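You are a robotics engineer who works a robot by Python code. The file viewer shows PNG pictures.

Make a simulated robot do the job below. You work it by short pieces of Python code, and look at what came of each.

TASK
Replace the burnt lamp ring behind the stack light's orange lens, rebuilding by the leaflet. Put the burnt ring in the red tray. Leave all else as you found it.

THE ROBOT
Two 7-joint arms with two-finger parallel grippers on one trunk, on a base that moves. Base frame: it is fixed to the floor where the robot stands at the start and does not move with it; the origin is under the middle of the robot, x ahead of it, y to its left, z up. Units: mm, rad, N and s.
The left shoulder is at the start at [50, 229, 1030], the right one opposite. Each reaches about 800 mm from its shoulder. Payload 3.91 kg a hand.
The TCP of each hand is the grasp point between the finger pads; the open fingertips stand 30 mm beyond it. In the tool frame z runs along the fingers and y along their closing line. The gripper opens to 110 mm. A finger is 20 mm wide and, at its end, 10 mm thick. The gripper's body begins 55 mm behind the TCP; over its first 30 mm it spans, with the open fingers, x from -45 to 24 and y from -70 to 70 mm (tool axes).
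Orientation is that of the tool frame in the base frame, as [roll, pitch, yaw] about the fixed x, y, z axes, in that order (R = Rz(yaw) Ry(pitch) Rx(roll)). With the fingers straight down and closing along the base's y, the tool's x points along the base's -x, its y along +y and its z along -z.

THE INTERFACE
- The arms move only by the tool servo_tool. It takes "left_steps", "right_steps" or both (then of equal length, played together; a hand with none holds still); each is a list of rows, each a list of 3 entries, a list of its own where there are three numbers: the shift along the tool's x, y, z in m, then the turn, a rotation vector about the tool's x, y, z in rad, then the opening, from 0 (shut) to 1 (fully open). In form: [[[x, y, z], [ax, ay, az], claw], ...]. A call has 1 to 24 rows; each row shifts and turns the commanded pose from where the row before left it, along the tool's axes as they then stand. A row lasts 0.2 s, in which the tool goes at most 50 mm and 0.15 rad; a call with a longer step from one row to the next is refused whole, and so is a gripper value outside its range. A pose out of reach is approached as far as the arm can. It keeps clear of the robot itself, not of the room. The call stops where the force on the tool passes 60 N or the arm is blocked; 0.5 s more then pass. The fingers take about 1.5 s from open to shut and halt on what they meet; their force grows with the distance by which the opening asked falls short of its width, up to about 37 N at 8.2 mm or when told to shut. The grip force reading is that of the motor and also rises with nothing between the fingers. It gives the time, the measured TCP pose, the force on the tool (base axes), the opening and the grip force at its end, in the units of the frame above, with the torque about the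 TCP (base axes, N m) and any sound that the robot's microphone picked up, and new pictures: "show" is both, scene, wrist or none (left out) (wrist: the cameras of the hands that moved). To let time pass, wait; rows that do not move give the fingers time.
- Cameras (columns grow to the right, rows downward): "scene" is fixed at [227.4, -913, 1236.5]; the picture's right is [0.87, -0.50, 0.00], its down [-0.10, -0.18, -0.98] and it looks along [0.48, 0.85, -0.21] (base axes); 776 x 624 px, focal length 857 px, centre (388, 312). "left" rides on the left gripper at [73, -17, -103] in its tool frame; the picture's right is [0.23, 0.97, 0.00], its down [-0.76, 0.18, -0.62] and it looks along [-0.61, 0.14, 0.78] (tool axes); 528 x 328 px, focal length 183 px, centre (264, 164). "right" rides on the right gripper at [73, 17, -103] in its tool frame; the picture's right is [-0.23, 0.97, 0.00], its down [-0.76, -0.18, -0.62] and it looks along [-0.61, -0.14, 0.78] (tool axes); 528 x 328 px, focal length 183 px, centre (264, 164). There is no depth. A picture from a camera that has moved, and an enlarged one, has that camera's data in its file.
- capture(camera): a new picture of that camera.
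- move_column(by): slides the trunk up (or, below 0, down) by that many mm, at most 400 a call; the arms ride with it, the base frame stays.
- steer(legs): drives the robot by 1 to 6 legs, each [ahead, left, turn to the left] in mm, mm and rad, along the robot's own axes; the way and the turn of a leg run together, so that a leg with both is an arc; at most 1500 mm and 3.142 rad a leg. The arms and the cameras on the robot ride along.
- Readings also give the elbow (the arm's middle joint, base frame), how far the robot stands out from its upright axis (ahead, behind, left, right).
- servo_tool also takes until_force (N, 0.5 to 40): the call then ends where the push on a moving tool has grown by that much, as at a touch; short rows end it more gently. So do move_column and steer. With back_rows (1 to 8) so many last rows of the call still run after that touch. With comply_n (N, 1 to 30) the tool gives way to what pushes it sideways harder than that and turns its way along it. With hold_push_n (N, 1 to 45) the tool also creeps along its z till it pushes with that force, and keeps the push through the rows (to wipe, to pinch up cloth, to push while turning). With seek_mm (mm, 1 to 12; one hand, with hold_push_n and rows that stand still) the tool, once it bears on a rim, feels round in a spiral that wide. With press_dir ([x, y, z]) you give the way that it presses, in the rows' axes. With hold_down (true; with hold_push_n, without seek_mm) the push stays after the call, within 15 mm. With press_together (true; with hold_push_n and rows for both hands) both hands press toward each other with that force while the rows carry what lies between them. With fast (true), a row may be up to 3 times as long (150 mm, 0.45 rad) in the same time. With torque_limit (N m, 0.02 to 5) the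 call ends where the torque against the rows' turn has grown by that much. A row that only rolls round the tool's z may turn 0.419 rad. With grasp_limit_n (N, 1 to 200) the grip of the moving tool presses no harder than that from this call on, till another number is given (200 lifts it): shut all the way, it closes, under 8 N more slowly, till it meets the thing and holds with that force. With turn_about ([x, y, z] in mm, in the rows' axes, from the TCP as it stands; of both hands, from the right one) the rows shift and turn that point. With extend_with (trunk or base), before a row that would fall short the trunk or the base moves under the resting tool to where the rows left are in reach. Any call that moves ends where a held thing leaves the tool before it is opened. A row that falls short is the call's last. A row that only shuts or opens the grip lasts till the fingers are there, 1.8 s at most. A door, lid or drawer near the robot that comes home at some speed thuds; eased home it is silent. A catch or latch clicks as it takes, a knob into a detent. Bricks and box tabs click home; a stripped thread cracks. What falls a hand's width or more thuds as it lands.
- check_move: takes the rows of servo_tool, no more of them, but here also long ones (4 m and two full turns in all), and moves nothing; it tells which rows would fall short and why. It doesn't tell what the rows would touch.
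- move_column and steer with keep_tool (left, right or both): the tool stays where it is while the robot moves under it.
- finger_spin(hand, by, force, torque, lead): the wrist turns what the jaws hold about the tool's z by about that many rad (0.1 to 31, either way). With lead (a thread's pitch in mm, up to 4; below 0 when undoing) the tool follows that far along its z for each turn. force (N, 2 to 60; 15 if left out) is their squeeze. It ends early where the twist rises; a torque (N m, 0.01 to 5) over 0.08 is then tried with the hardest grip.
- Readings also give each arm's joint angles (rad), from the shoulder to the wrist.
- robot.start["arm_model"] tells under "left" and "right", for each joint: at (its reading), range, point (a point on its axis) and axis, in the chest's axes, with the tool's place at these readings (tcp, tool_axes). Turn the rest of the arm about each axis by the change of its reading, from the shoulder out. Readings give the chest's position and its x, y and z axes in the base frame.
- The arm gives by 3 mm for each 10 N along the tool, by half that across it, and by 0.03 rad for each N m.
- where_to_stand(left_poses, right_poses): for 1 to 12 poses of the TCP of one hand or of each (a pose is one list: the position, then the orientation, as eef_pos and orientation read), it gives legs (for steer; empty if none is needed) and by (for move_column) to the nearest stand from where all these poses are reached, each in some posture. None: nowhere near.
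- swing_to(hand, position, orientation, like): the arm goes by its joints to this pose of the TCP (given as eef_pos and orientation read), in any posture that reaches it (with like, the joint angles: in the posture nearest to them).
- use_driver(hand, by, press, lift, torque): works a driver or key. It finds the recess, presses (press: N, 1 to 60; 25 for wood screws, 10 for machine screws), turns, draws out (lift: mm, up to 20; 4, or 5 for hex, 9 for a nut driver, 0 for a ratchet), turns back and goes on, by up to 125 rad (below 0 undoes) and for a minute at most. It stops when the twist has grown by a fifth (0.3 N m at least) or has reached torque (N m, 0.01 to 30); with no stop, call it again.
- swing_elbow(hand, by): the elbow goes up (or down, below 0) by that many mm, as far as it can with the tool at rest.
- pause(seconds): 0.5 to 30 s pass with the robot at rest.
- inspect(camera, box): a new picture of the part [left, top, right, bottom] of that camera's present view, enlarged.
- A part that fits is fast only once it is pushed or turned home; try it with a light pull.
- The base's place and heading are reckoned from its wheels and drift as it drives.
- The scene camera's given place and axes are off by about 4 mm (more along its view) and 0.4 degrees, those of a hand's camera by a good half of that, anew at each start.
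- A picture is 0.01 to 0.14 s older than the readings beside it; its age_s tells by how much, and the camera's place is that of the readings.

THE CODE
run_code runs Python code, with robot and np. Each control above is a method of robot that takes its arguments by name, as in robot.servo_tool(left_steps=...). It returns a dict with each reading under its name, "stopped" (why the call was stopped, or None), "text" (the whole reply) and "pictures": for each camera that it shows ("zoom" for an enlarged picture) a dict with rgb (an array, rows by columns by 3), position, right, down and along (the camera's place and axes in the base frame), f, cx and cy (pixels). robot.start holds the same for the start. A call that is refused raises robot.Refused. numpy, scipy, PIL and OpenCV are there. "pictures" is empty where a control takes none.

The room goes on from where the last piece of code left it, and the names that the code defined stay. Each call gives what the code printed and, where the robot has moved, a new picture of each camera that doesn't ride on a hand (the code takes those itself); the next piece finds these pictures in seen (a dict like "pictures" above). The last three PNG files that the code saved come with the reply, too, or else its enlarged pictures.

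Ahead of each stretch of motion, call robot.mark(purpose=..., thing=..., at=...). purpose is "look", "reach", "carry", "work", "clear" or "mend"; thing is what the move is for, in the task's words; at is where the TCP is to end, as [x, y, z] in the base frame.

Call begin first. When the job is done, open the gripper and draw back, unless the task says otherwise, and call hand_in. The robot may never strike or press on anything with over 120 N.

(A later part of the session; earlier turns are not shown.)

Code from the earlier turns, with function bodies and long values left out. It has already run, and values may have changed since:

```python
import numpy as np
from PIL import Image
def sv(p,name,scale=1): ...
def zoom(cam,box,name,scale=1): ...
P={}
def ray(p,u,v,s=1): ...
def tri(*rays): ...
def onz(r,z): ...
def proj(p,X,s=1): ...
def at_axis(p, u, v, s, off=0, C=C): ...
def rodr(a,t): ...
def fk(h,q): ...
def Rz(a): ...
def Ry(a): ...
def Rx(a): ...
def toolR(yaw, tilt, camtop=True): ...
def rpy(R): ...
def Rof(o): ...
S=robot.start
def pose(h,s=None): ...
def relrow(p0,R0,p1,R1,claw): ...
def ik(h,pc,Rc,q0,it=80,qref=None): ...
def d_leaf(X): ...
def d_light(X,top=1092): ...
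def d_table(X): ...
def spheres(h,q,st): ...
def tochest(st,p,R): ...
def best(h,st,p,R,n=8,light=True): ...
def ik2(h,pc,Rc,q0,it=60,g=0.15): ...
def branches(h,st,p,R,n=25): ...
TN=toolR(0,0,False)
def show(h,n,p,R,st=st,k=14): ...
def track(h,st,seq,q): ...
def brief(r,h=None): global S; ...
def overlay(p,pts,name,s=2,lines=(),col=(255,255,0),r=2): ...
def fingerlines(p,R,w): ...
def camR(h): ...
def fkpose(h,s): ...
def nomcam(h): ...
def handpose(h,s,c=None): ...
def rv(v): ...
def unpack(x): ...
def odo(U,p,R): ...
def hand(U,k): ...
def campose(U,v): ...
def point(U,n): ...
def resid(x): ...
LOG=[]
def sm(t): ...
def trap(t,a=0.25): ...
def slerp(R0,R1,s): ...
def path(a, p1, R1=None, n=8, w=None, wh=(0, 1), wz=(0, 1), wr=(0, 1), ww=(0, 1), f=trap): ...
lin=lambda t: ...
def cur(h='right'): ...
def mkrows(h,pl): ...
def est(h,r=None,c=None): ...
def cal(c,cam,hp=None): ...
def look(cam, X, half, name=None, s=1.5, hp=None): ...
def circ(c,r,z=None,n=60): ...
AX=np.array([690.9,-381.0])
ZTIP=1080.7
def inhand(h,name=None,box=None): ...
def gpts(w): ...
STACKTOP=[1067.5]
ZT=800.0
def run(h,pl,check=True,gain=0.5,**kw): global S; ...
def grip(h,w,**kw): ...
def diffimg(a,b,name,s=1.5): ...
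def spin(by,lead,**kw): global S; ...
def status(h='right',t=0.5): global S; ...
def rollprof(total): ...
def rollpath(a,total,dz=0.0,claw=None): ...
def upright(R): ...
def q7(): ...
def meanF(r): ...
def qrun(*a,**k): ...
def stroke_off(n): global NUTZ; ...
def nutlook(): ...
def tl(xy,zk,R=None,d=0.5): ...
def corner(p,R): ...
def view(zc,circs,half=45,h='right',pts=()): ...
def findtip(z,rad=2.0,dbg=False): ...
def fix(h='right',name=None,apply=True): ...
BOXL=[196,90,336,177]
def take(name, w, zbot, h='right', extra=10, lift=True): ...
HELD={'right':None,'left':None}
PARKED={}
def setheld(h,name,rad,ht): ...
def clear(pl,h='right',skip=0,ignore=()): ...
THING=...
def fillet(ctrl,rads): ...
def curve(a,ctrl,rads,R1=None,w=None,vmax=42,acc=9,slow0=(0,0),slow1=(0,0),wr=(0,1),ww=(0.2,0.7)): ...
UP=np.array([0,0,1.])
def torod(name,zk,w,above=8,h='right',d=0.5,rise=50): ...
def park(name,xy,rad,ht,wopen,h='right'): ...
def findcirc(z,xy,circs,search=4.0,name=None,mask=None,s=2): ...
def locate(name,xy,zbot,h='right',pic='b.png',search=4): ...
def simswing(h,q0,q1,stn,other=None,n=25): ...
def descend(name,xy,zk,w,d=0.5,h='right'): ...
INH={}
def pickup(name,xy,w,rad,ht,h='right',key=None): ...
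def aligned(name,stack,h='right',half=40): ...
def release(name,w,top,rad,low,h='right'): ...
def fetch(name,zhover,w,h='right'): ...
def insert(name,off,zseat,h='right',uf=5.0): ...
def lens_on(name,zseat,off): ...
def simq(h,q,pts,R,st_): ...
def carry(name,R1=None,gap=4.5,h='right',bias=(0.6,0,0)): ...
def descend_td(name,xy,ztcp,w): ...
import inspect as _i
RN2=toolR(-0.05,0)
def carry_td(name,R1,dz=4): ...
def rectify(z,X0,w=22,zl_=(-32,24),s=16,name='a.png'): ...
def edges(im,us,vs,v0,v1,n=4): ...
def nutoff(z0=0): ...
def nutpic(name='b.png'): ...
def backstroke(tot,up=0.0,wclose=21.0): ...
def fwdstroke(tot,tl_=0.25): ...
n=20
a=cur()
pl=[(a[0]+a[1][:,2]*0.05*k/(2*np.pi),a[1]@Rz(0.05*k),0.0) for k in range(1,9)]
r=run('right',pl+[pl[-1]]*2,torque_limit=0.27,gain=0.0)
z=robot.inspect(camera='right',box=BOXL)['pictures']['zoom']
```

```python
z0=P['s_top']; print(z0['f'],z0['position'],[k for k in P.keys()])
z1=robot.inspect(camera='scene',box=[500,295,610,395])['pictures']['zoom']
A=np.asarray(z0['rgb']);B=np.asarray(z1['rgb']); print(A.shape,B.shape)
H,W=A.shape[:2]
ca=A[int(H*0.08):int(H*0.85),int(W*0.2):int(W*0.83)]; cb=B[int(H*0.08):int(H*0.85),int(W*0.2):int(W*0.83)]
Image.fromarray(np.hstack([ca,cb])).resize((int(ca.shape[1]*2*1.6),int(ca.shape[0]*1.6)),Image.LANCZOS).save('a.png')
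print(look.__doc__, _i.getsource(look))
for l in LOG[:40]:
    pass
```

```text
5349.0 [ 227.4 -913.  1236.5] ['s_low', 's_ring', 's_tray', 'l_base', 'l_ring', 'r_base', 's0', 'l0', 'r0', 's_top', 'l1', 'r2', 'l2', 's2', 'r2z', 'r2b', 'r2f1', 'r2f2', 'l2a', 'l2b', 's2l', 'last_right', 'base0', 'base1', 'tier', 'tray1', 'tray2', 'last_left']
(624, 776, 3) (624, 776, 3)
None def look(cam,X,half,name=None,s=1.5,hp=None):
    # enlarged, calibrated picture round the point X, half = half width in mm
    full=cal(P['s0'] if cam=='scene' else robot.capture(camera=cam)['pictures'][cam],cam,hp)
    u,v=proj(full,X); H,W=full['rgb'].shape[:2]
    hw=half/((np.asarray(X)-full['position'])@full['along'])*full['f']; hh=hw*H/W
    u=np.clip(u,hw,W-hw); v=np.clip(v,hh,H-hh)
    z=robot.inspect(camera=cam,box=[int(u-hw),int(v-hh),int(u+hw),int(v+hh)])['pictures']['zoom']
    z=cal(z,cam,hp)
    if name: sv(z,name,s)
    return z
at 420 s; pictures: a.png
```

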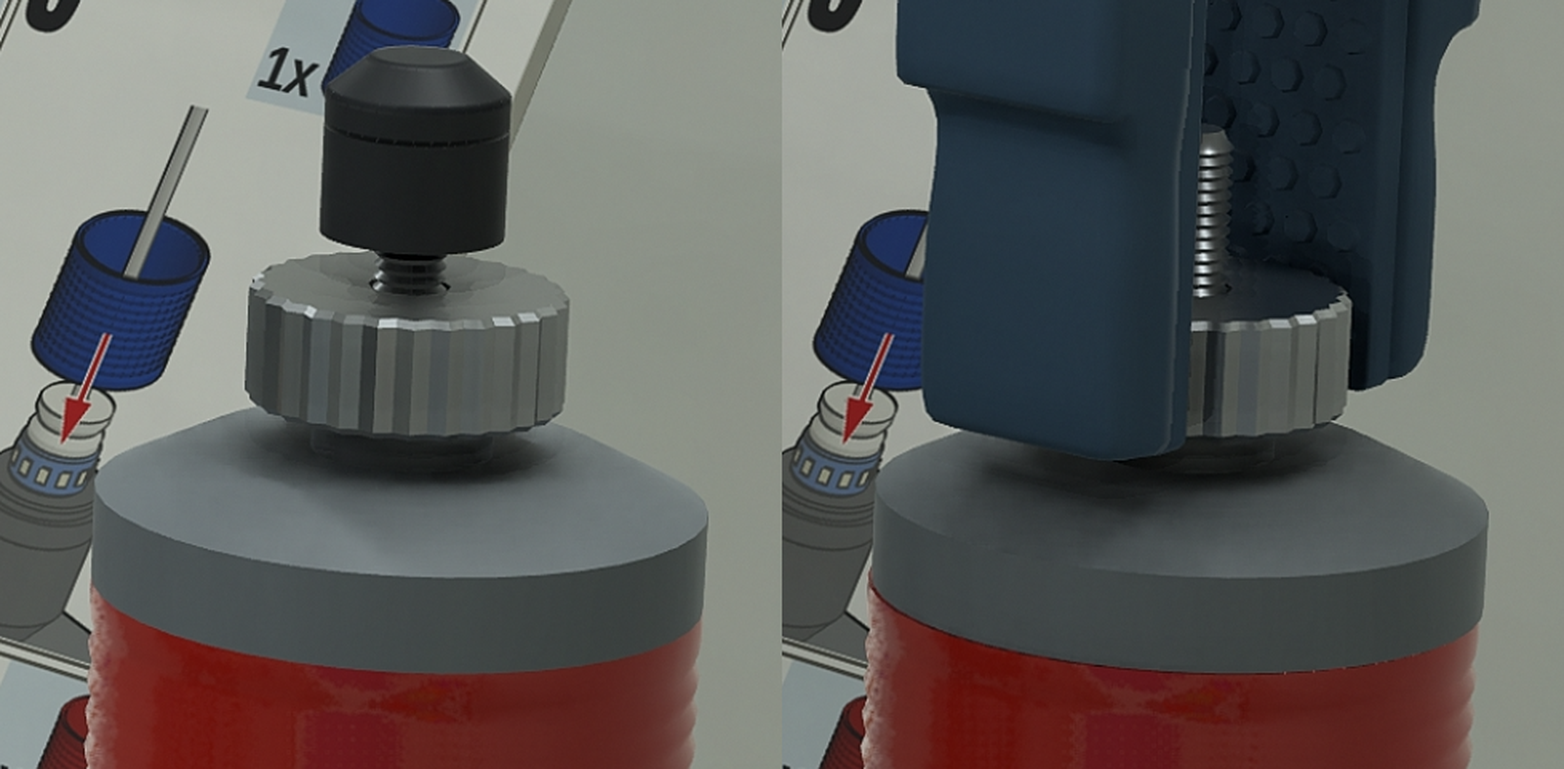

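```python
a=cur(); n=8
pl=[(a[0]+np.array([0.15,0.14,0])*min(1,k/2)+np.array([0.25,0.2,-0.16])*0.05*k,a[1]@Rz(0.05*k),0.0) for k in range(1,n+1)]
r=run('right',pl+[pl[-1]]*2,torque_limit=0.16,gain=0.0); print(r['stopped'])
diffimg(P['base0'],look('scene',[650,-380,812],60),'a.png',1)
nutpic()
```

```text
t=421.4 stop=stopped in row 3 (right hand): the torque grew by the amount asked; the commanded pose is  p=[ 690.6 -380.2 1088. ] dp=[-0.8  0.7 -0.1] dR=[ 1.000e-04 -4.200e-03  3.306e-01] F=[0.7, -0.5, -0.5] T=[0.03, 0.0, -0.21] w=24.2 g=36.2 chest=[198.0, -130.8, 1202.2] q=[1.651, 0.576, -1.454, 1.435, 1.618, -1.735, -1.035] 
stopped in row 3 (right hand): the torque grew by the amount asked; the commanded pose is now the measured one
u [ 0.746 -0.666  0.   ]
[(-9.2, 16.0), (-9.65, 12.4), (-10.0, 8.9), (-10.2, 27.6), (-10.65, 13.6), (-11.2, 20.1), (-11.6, 11.9), (-12.0, 9.8), (-12.2, 24.0), (-12.6, 20.0), (-13.25, 20.9), (-13.6, 12.7), (-14.15, 11.9), (-16.15, 11.4), (-16.35, 45.3), (-17.15, 41.3), (-26.15, 18.1)]
at 421 s; pictures: scene, a.png, b.png
```

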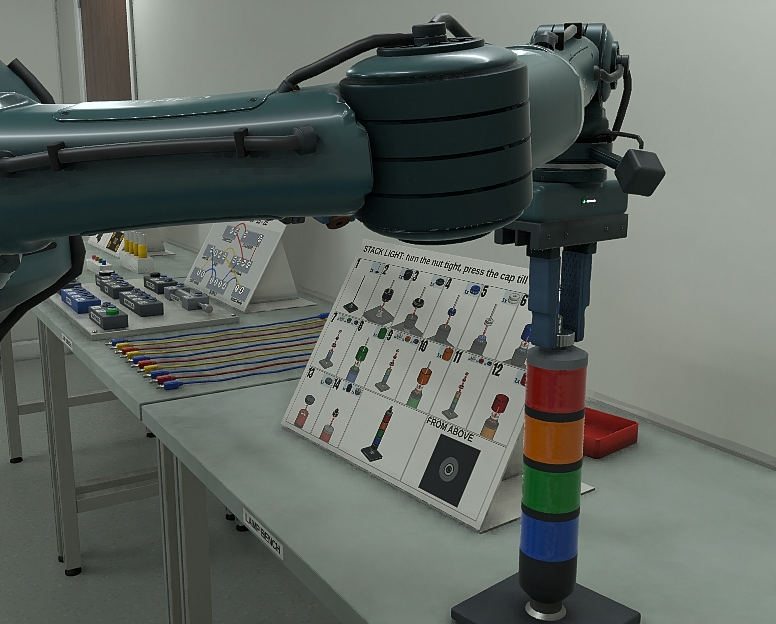

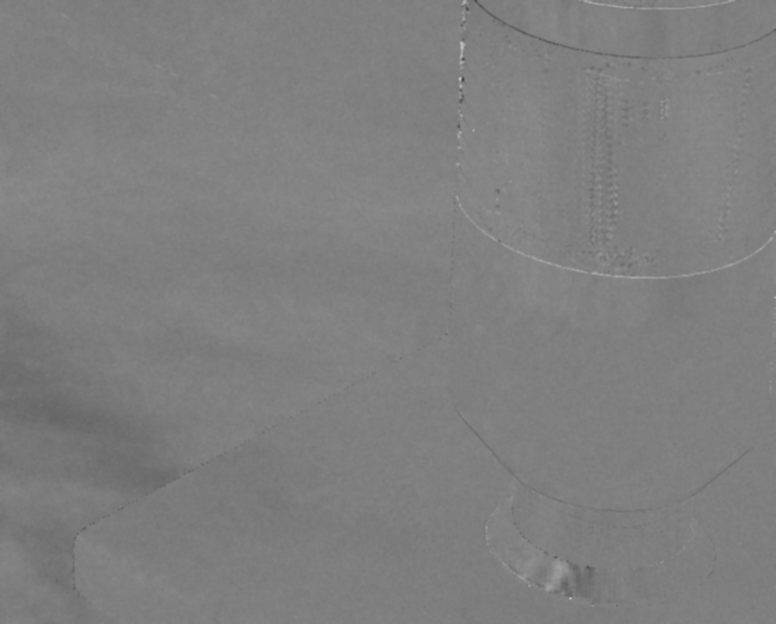

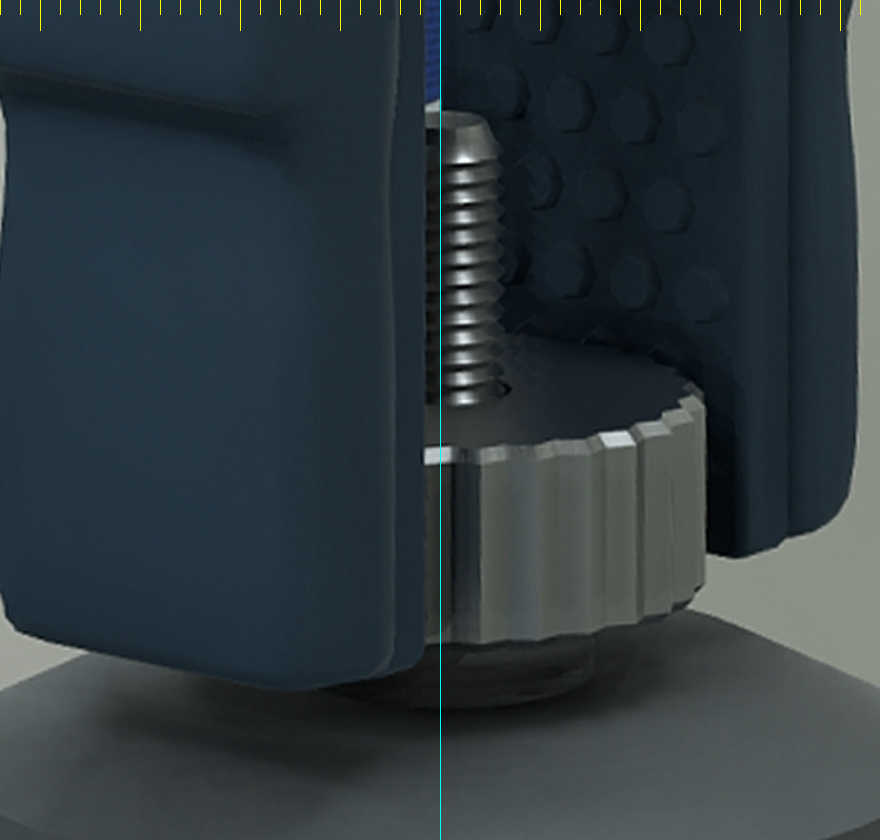

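```python
z1=robot.inspect(camera='scene',box=[500,295,610,395])['pictures']['zoom']
from scipy.signal import find_peaks
for nm,z in (('orig',z0),('now',z1)):
    im,us,vs=rectify(cal(z,'scene'),[*AX,ZTIP],zl_=(-48,6),s=30,name=nm[0]+'.png')
    for u0,u1 in ((0.5,3),(3,6),(6,9)):
        pr=im[:,(us>u0)&(us<u1)]; g=np.linalg.norm(np.gradient(pr,axis=0),axis=2).mean(1)
        pk,_=find_peaks(g,height=2.0,distance=12); print(nm,u0,[(round(float(vs[k]),2),round(float(g[k]),1)) for k in pk if vs[k]<-15])
import os
for f in ('o.png','n.png'): os.remove(f)
print(TN, RN2)
```

```text
u [ 0.746 -0.666  0.   ]
orig 0.5 [(-16.23, 17.1), (-16.97, 17.8), (-26.0, 11.4), (-26.47, 2.8), (-30.3, 3.3), (-38.2, 19.3), (-46.53, 9.4)]
orig 3 [(-16.2, 5.6), (-16.97, 9.5), (-25.83, 7.5), (-30.1, 4.1), (-30.53, 2.4), (-38.1, 15.0), (-46.47, 6.6)]
orig 6 [(-15.63, 9.1), (-16.37, 19.1), (-25.37, 8.6), (-25.77, 4.1), (-29.9, 4.3), (-37.9, 15.3), (-46.2, 5.8)]
u [ 0.746 -0.666  0.   ]
now 0.5 [(-16.33, 9.3), (-17.1, 11.4), (-26.1, 10.6), (-29.3, 2.9), (-38.23, 10.0), (-46.5, 14.1)]
now 3 [(-16.2, 10.5), (-16.97, 4.2), (-25.97, 12.4), (-30.67, 2.1), (-38.17, 9.3), (-46.4, 10.9)]
now 6 [(-15.57, 17.3), (-16.3, 12.4), (-25.7, 9.0), (-29.63, 2.3), (-30.03, 2.1), (-37.93, 7.7), (-46.27, 11.5)]
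[[-1.  0.  0.]
 [ 0.  1.  0.]
 [ 0.  0. -1.]] [[ 0.99875026 -0.04997917  0.        ]
 [-0.04997917 -0.99875026  0.        ]
 [ 0.          0.         -1.        ]]
at 421 s; pictures: 889_zoom.png
```

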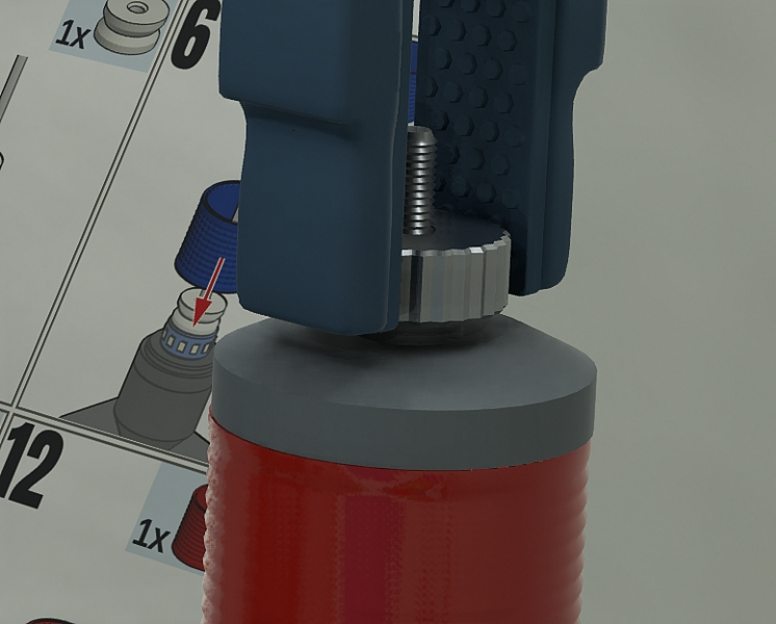

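```python
cxy=PARKED['cap'][0].copy()
robot.mark(purpose='clear',thing=THING['nut'],at=[float(AX[0]),float(AX[1]),1125.0])
HELD['right']=None; STACKTOP[0]=1053; 
a0=cur(); RC=toolR(-1.4,0)
a=(a0[0],a0[1],35/110.)
pl=curve(a,[np.r_[a[0][:2],1126],np.r_[cxy,1126],np.r_[cxy,856]],[(8,14),(70,110)],RC,w=30,slow0=(26,12),slow1=(10,14),ww=(0.4,0.7))
print(len(pl)); pl=[a]+pl+[pl[-1]]
m=clear(pl,skip=5)
print([ (p.round(0).tolist()) for p,_,_ in pl])
print(robot.check_move(right_steps=mkrows('right',pl))['text'])
```

```text
16
clearance {'light': 15.9, 'leaf': 260.4, 'table': 26.0, 'parts': 15.6}
[[691.0, -380.0, 1088.0], [691.0, -380.0, 1095.0], [691.0, -380.0, 1107.0], [690.0, -380.0, 1120.0], [679.0, -394.0, 1126.0], [660.0, -416.0, 1126.0], [635.0, -445.0, 1125.0], [613.0, -472.0, 1103.0], [603.0, -484.0, 1064.0], [600.0, -487.0, 1023.0], [600.0, -487.0, 981.0], [600.0, -487.0, 945.0], [600.0, -487.0, 915.0], [600.0, -487.0, 891.0], [600.0, -487.0, 873.0], [600.0, -487.0, 861.0], [600.0, -487.0, 856.0], [600.0, -487.0, 856.0]]
every row is in reach
at 421 s; pictures: scene
```

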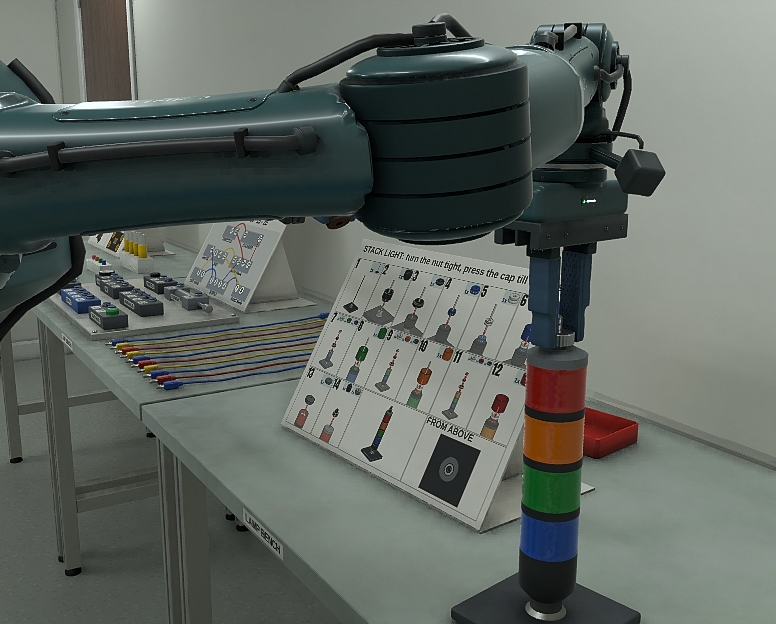

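```python
m=clear(pl,skip=8); assert m['light']>20
robot.mark(purpose='reach',thing=THING['cap'],at=[float(cxy[0]),float(cxy[1]),833.0])
r=run('right',pl)
cc,p,R=locate('cap',cxy,ZT,'right','b.png'); print(cc, R.T@(np.r_[cc,ZT+8]-p))
```

```text
clearance {'light': 33.1, 'leaf': 260.4, 'table': 26.0, 'parts': 15.6}
t=425.6 stop= p=[ 602.  -488.5  855.5] dp=[ 2.2 -1.  -0.5] dR=[-0.0036  0.0008  0.0093] F=[1.6, -0.2, -0.6] T=[0.02, 0.02, 0.0] w=30.2 g=0.0 chest=[197.2, -129.5, 1205.1] q=[1.21, 0.951, -1.59, 1.663, 1.323, -1.285, -1.159] 
[ 599.36726775 -485.05083282] [-4.03732319  1.91748353 47.53660476]
at 426 s; pictures: scene, b.png
```

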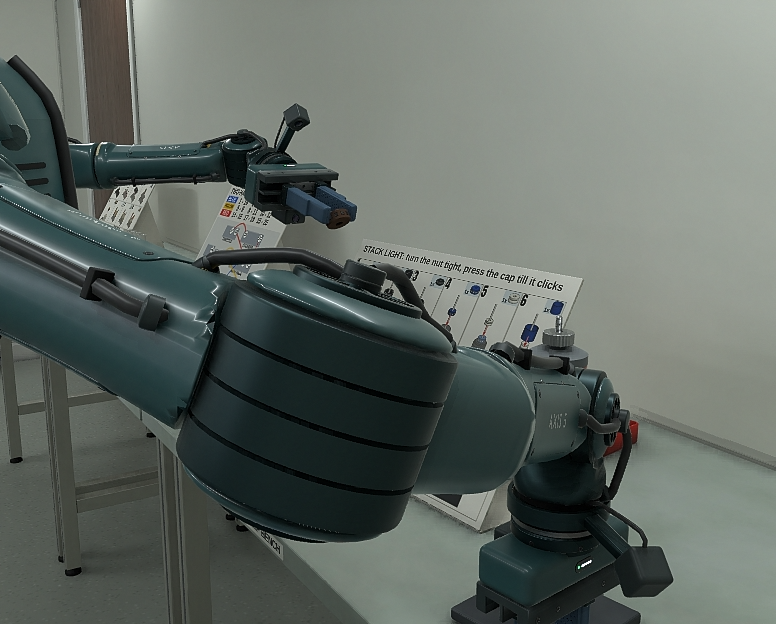

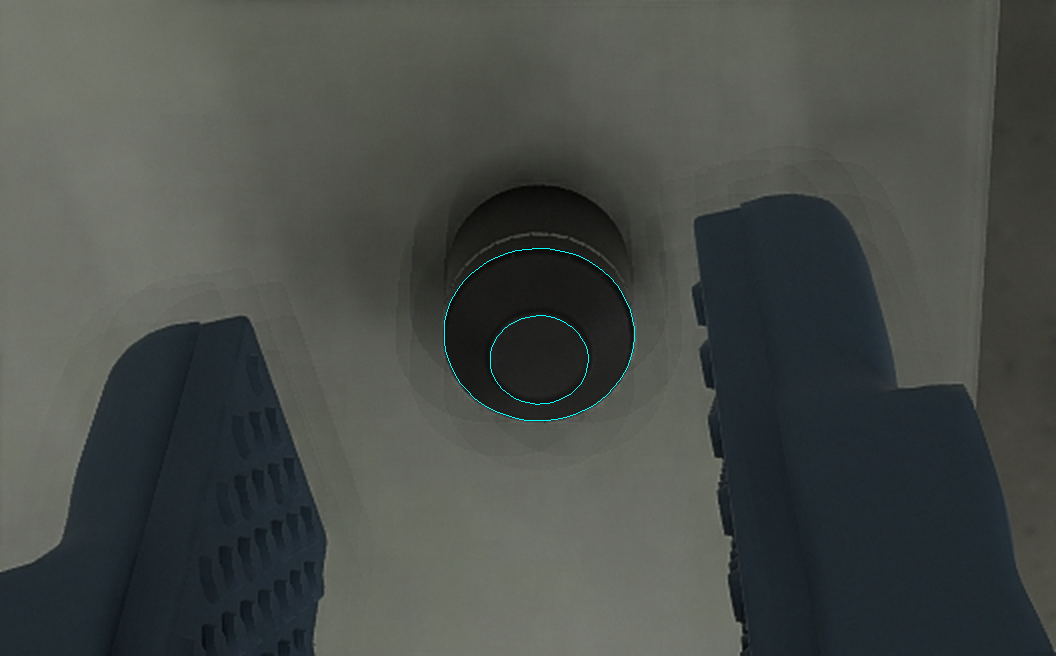

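```python
cc,e=descend_td('cap',cc,832.2,24)
```

```text
shift [ -2.59   3.61 -23.46]
t=427.2 stop= p=[ 599.4 -483.9  831.9] dp=[ 1.1  0.5 -0.4] dR=[-0.0014  0.0006  0.0046] F=[0.2, 0.2, -0.6] T=[-0.03, -0.01, 0.0] w=24.3 g=0.0 chest=[197.2, -129.5, 1204.6] q=[1.19, 0.927, -1.634, 1.637, 1.304, -1.227, -1.145] 
part in tool [9.000e-01 1.000e-02 2.388e+01]
at 427 s; pictures: scene, b.png
```

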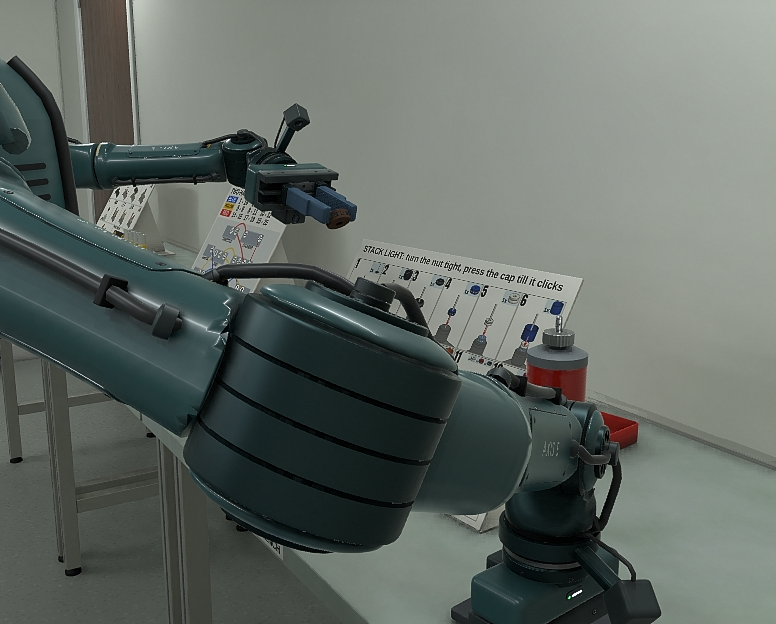

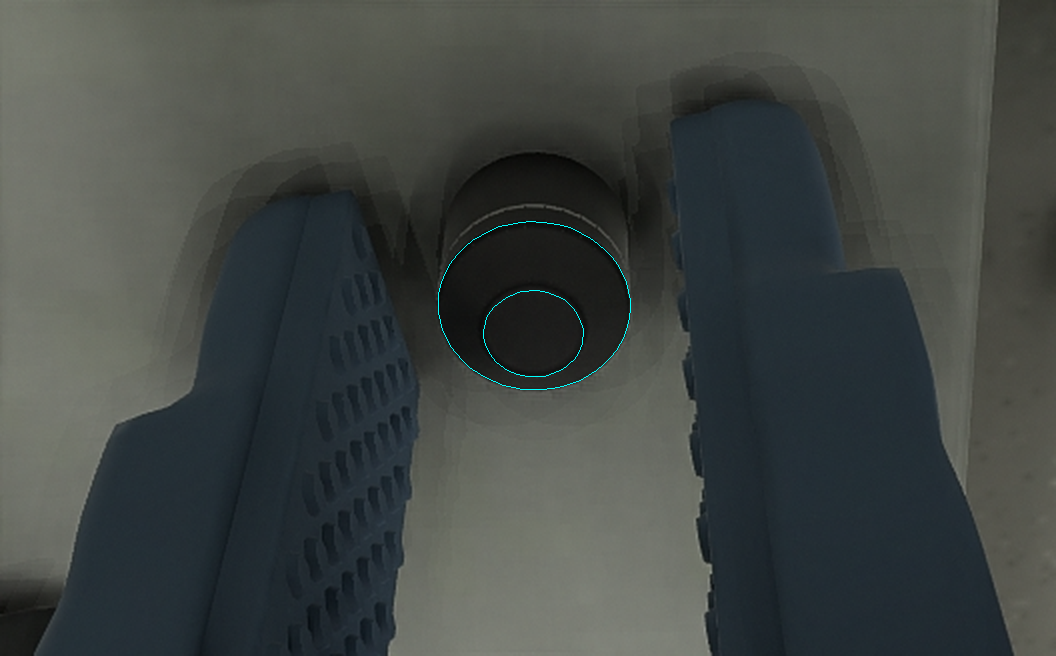

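```python
pickup('cap',cc,7.0,7.5,15)
assert 12.5<S['right_width']<15.5
INH['cap']['B']=INH['cap']['B']+np.array([-0.55,0,1.0])   # as found with the nut
STACKTOP[0]=1053
a=cur(); R1=RC; tgt=np.r_[AX,ZTIP+3]-R1@INH['cap']['B']; top=tgt+UP*10
pl=curve(a,[np.r_[a[0][:2],top[2]],top,tgt],[(100,65),(25,8)],R1,slow0=(8,12),slow1=(14,8)); pl+=[pl[-1]]*2
m=clear(pl,skip=2); print(len(pl),tgt)
pl_cap=pl
```

```text
t=428.0 stop= p=[ 599.4 -483.9  831.8] dp=[ 0.7  0.4 -0.4] dR=[-0.0009  0.0004  0.0032] F=[0.7, -0.3, -0.4] T=[-0.01, -0.03, 0.01] w=13.8 g=29.4 chest=[197.2, -129.5, 1204.6] q=[1.19, 0.927, -1.634, 1.637, 1.304, -1.227, -1.145] {'right_mean force': [-0.06, -0.05, 0.09]}
in hand [ 0.98 -0.15 31.9 ] [ 0.003   0.0015 -1.    ]
clearance {'light': 5.6, 'leaf': 233.6, 'table': 29.0, 'parts': 1000000000.0}
18 [ 690.68221827 -380.59723361 1116.60473195]
at 428 s; pictures: scene, 909_zoom.png, 910_zoom.png
```

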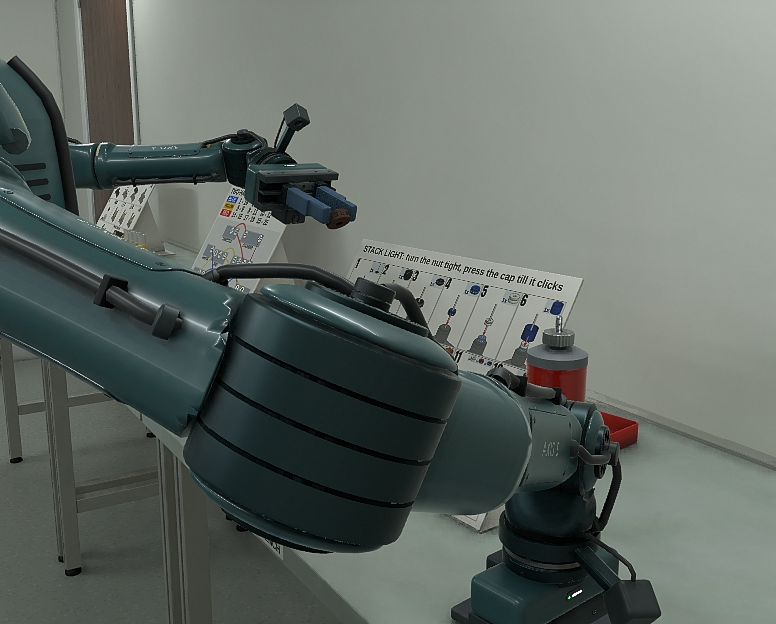

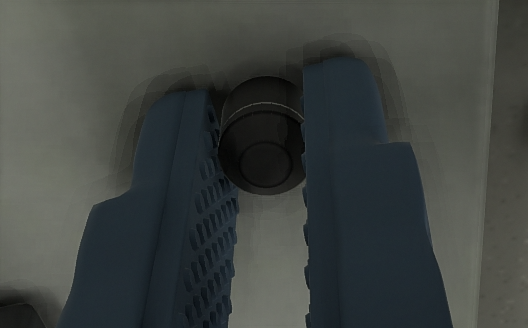

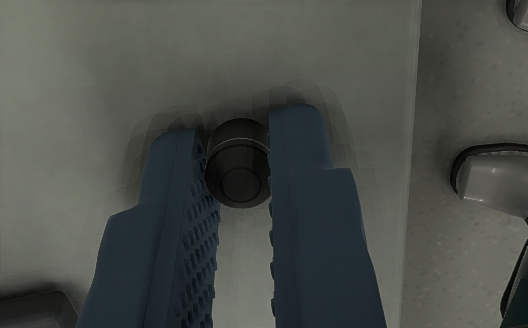

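```python
m=clear(pl_cap[:-7],skip=2); print([p.round(0).tolist() for p,_,_ in pl_cap[-9:]])
assert m['light']>12
robot.mark(purpose='carry',thing=THING['cap'],at=list(map(float,tgt)))
r=run('right',pl_cap)
def capoff(z0=0):
    zl=look('left',[*AX,ZTIP],80); im,us,vs=rectify(zl,[*AX,ZTIP])
    for v in [(-10,-4),(3.3+z0,4.6+z0),(8+z0,12+z0)]: print('L',v,[e for e in edges(im,us,vs,*v) if abs(e[0])<13])
    zs=look('scene',[*AX,ZTIP],36); im2,us,vs=rectify(zs,[*AX,ZTIP],name='b.png')
    for v in [(-7,-2),(3.3+z0,4.5+z0),(8+z0,12+z0)]: print('S',v,[e for e in edges(im2,us,vs,*v) if abs(e[0])<10 and e[1]>10])
capoff()
p,R=est('right',S,P['last_right']); Bc=p+R@INH['cap']['B']
zr=look('right',[*AX,1060],60,hp=(p,R)); cs=findcirc(zr,AX,[(25,1049.1),(12.3,1067.0)],3,'c.png'); print(Bc,cs,Bc[:2]-cs)
```

```text
clearance {'light': 34.1, 'leaf': 259.1, 'table': 29.0, 'parts': 1000000000.0}
[[630.0, -449.0, 1124.0], [650.0, -427.0, 1127.0], [666.0, -408.0, 1127.0], [679.0, -394.0, 1126.0], [686.0, -386.0, 1125.0], [690.0, -381.0, 1121.0], [691.0, -381.0, 1117.0], [691.0, -381.0, 1117.0], [691.0, -381.0, 1117.0]]
t=431.7 stop= p=[ 690.1 -382.  1117.4] dp=[-0.6 -1.4  0.8] dR=[0.0029 0.0006 0.0024] F=[0.1, 0.6, 0.4] T=[0.01, 0.03, -0.02] w=13.8 g=29.4 chest=[197.3, -130.5, 1204.7] q=[1.688, 0.565, -1.419, 1.408, 1.637, -1.796, -1.044] {'right_mean force': [0.19, -0.32, -0.18]}
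u [-1.    -0.002  0.   ]
L (-10, -4) [(-3.56, 10.6), (-2.69, 2.3), (-1.69, 6.6), (-0.94, 6.3), (0.5, 2.3), (1.19, 1.8), (2.0, 12.1)]
L (3.3, 4.6) [(-6.38, 3.8), (-5.81, 5.1), (-5.5, 3.2), (-5.19, 1.6), (-4.75, 1.9), (-4.44, 1.9), (5.12, 2.2), (5.88, 4.0), (6.06, 4.1), (6.38, 5.8), (7.0, 7.6), (9.38, 5.7), (10.56, 1.9), (12.94, 5.5)]
L (8, 12) [(-5.75, 6.9), (7.19, 2.9)]
u [ 0.746 -0.666  0.   ]
S (-7, -2) [(-2.69, 15.9), (-2.0, 21.0), (2.88, 20.5), (3.12, 17.9)]
S (3.3, 4.5) [(2.94, 14.0), (8.69, 22.6), (9.69, 10.9)]
S (8, 12) [(1.56, 14.6), (3.0, 28.6), (8.75, 24.8)]
[ 690.25141386 -382.3204214  1084.47456939] [ 691.04 -380.82] [-0.78858614 -1.5004214 ]
at 432 s; pictures: scene, a.png, b.png, c.png
```

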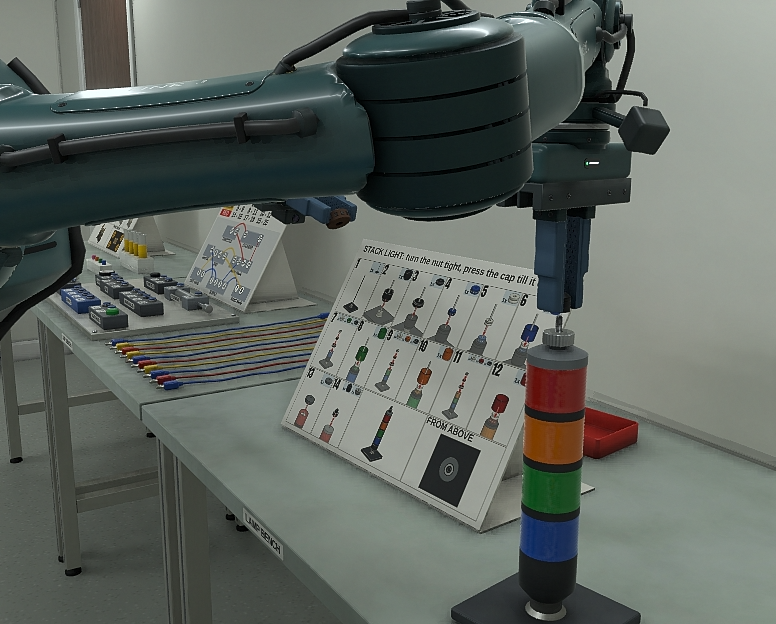

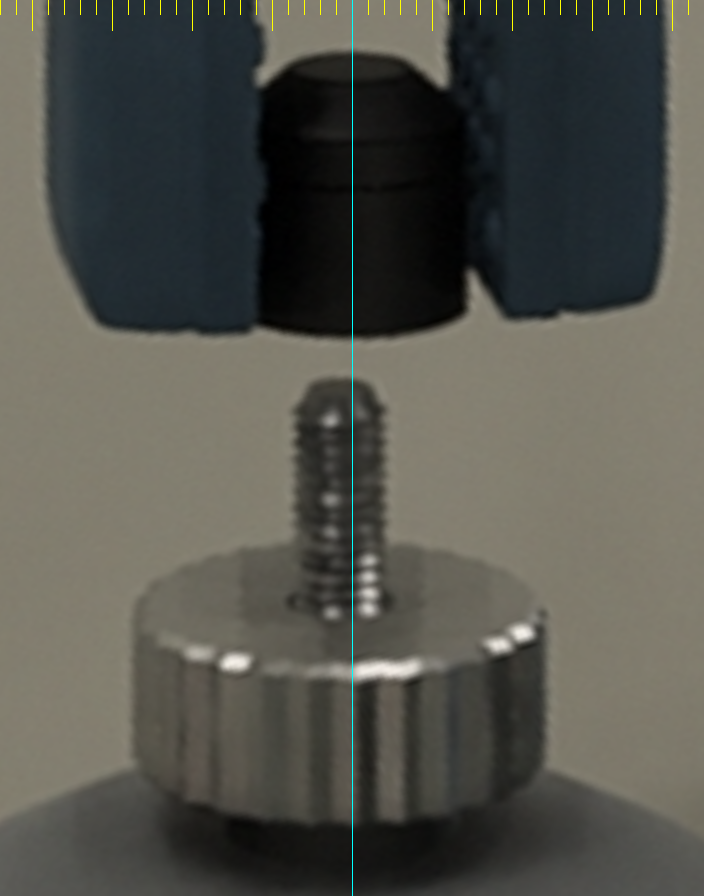

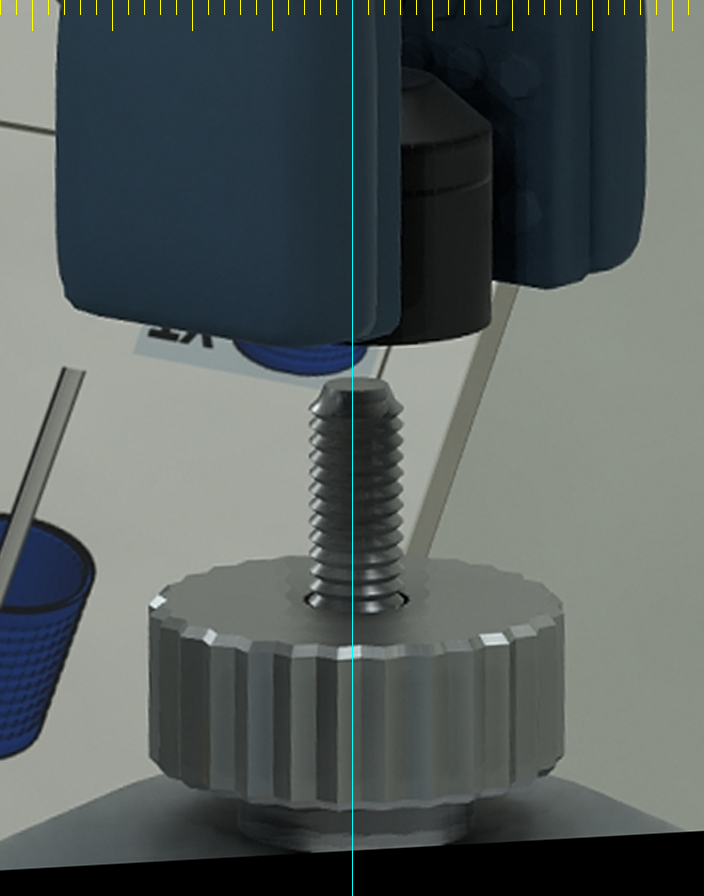

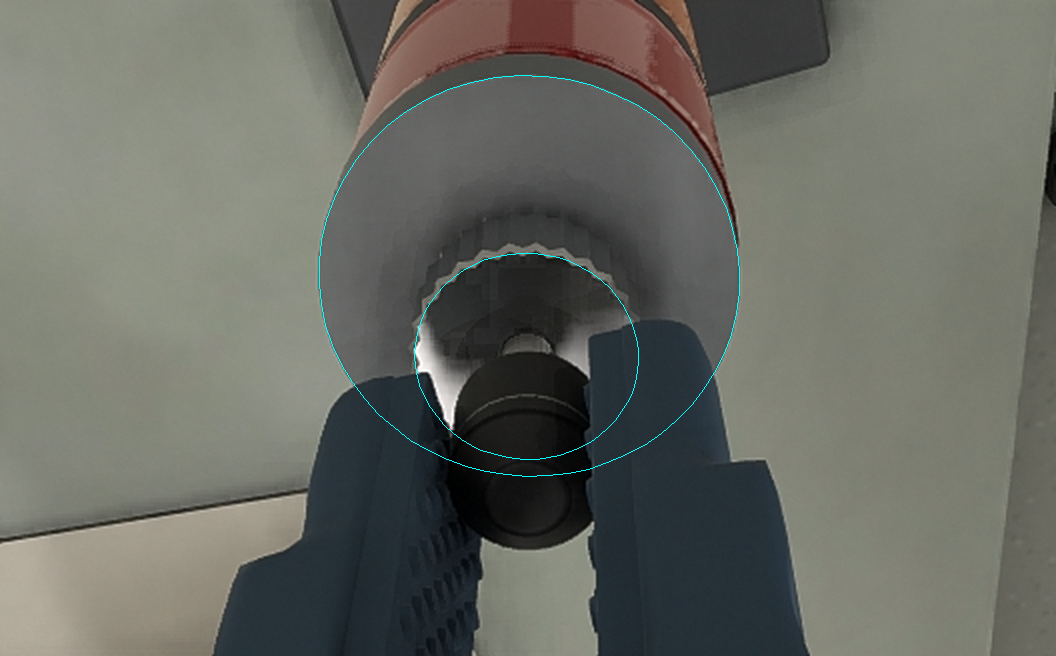

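```python
a=cur(); p1=a[0]+[0.6,2.0,-1.8]
robot.mark(purpose='carry',thing=THING['cap'],at=list(map(float,p1)))
r=run('right',[(a[0]+(p1-a[0])*0.6,a[1],a[2]),(p1,a[1],a[2]),(p1,a[1],a[2])],check=False,gain=0.0)
capoff(-1.8)
```

```text
t=432.4 stop= p=[ 690.9 -380.6 1116.3] dp=[-0.1 -1.3  1.1] dR=[ 0.0025 -0.0005  0.0013] F=[0.2, -0.2, -0.2] T=[0.01, -0.01, -0.01] w=13.8 g=29.4 chest=[197.3, -130.5, 1204.7] q=[1.684, 0.56, -1.419, 1.405, 1.635, -1.792, -1.044] 
u [-1.    -0.002  0.   ]
L (-10, -4) [(-3.56, 11.8), (-2.44, 2.5), (-1.62, 3.1), (-0.94, 3.5), (1.94, 13.6)]
L (1.4999999999999998, 2.8) [(-6.94, 4.8), (-6.31, 2.0), (4.31, 2.5), (5.12, 5.3), (5.88, 10.1), (8.31, 11.6), (9.12, 2.3), (11.69, 5.8)]
L (6.2, 10.2) [(-6.94, 7.0), (6.19, 3.4)]
u [ 0.746 -0.666  0.   ]
S (-7, -2) [(-2.69, 16.2), (-2.0, 21.2), (2.88, 21.9), (3.12, 19.7)]
S (1.4999999999999998, 2.7) [(9.0, 11.0)]
S (6.2, 10.2) [(1.06, 14.9), (2.56, 29.1), (8.25, 25.0)]
at 432 s; pictures: scene, a.png, b.png
```

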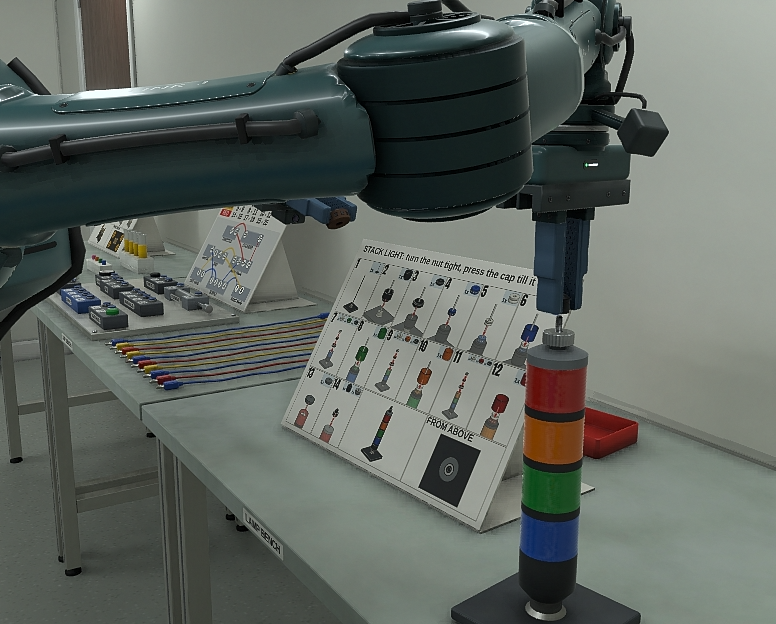

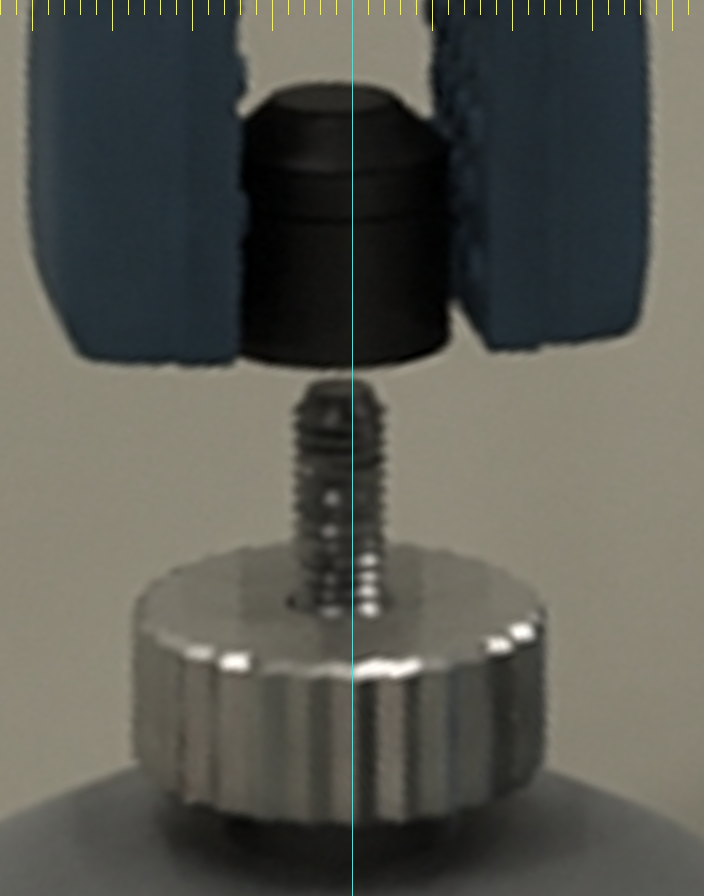

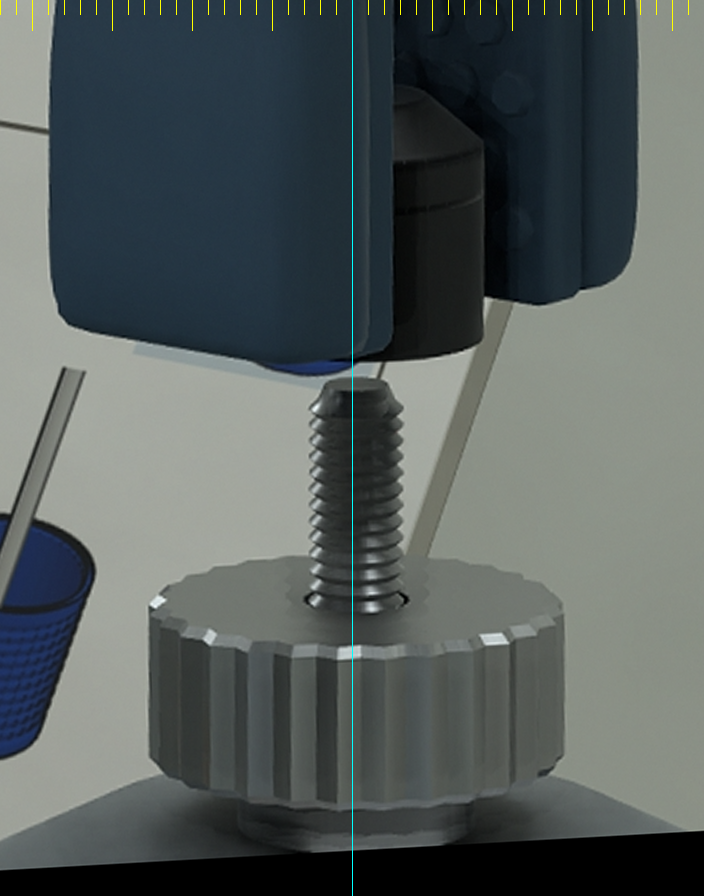

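```python
a=cur(); p0=a[0]+[-0.4,0.2,0]; z=a[0][2]; zc0=est('right',S,P['last_right'])[0][2]
robot.mark(purpose='carry',thing=THING['cap'],at=[float(p0[0]),float(p0[1]),float(z-11.6)])
ds=[0.5,1.5,2.5,3.5,4.7,6,7.3,8.5,9.7,10.8,11.8,12.8]
r=run('right',[(np.r_[p0[:2],z-d],a[1],a[2]) for d in ds],until_force=4)
p,R=est('right',S,P['last_right']); print('cap bottom',1083.3-(zc0-p[2]), [ (k,r[k]) for k in r if 'sound' in k or 'heard' in k])
capoff(-1.8-(zc0-p[2]))
```

```text
t=435.5 stop=stopped in row 12 (right hand): the force on the tool changed by as much as was asked; the p=[ 690.6 -379.2 1105.3] dp=[ 0.1 -0.   2.9] dR=[ 0.0013 -0.0016 -0.0008] F=[-1.1, 0.0, 1.4] T=[-0.01, 0.01, -0.02] w=13.8 g=29.7 chest=[197.2, -130.5, 1204.7] q=[1.665, 0.565, -1.422, 1.419, 1.623, -1.777, -1.037] 
cap bottom 1072.3266573423457 []
u [-1.    -0.002  0.   ]
L (-10, -4) [(-6.38, 5.6), (6.69, 11.7), (8.0, 3.9), (8.12, 3.9)]
L (np.float64(-9.473342657654257), np.float64(-8.173342657654258)) [(-6.31, 4.6), (-6.0, 4.1), (-5.38, 2.6), (6.38, 10.7), (8.94, 10.3), (12.31, 5.7)]
L (np.float64(-4.773342657654258), np.float64(-0.7733426576542577)) [(-6.38, 6.9), (6.69, 3.0), (8.06, 2.9)]
u [ 0.746 -0.666  0.   ]
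S (-7, -2) [(0.25, 13.1), (1.69, 26.4), (7.31, 10.7)]
S (np.float64(-9.473342657654257), np.float64(-8.273342657654258)) [(3.19, 10.7), (5.25, 12.1)]
S (np.float64(-4.773342657654258), np.float64(-0.7733426576542577)) [(0.25, 15.0), (1.69, 26.8), (7.44, 27.3)]
at 436 s; pictures: scene, a.png, b.png
```

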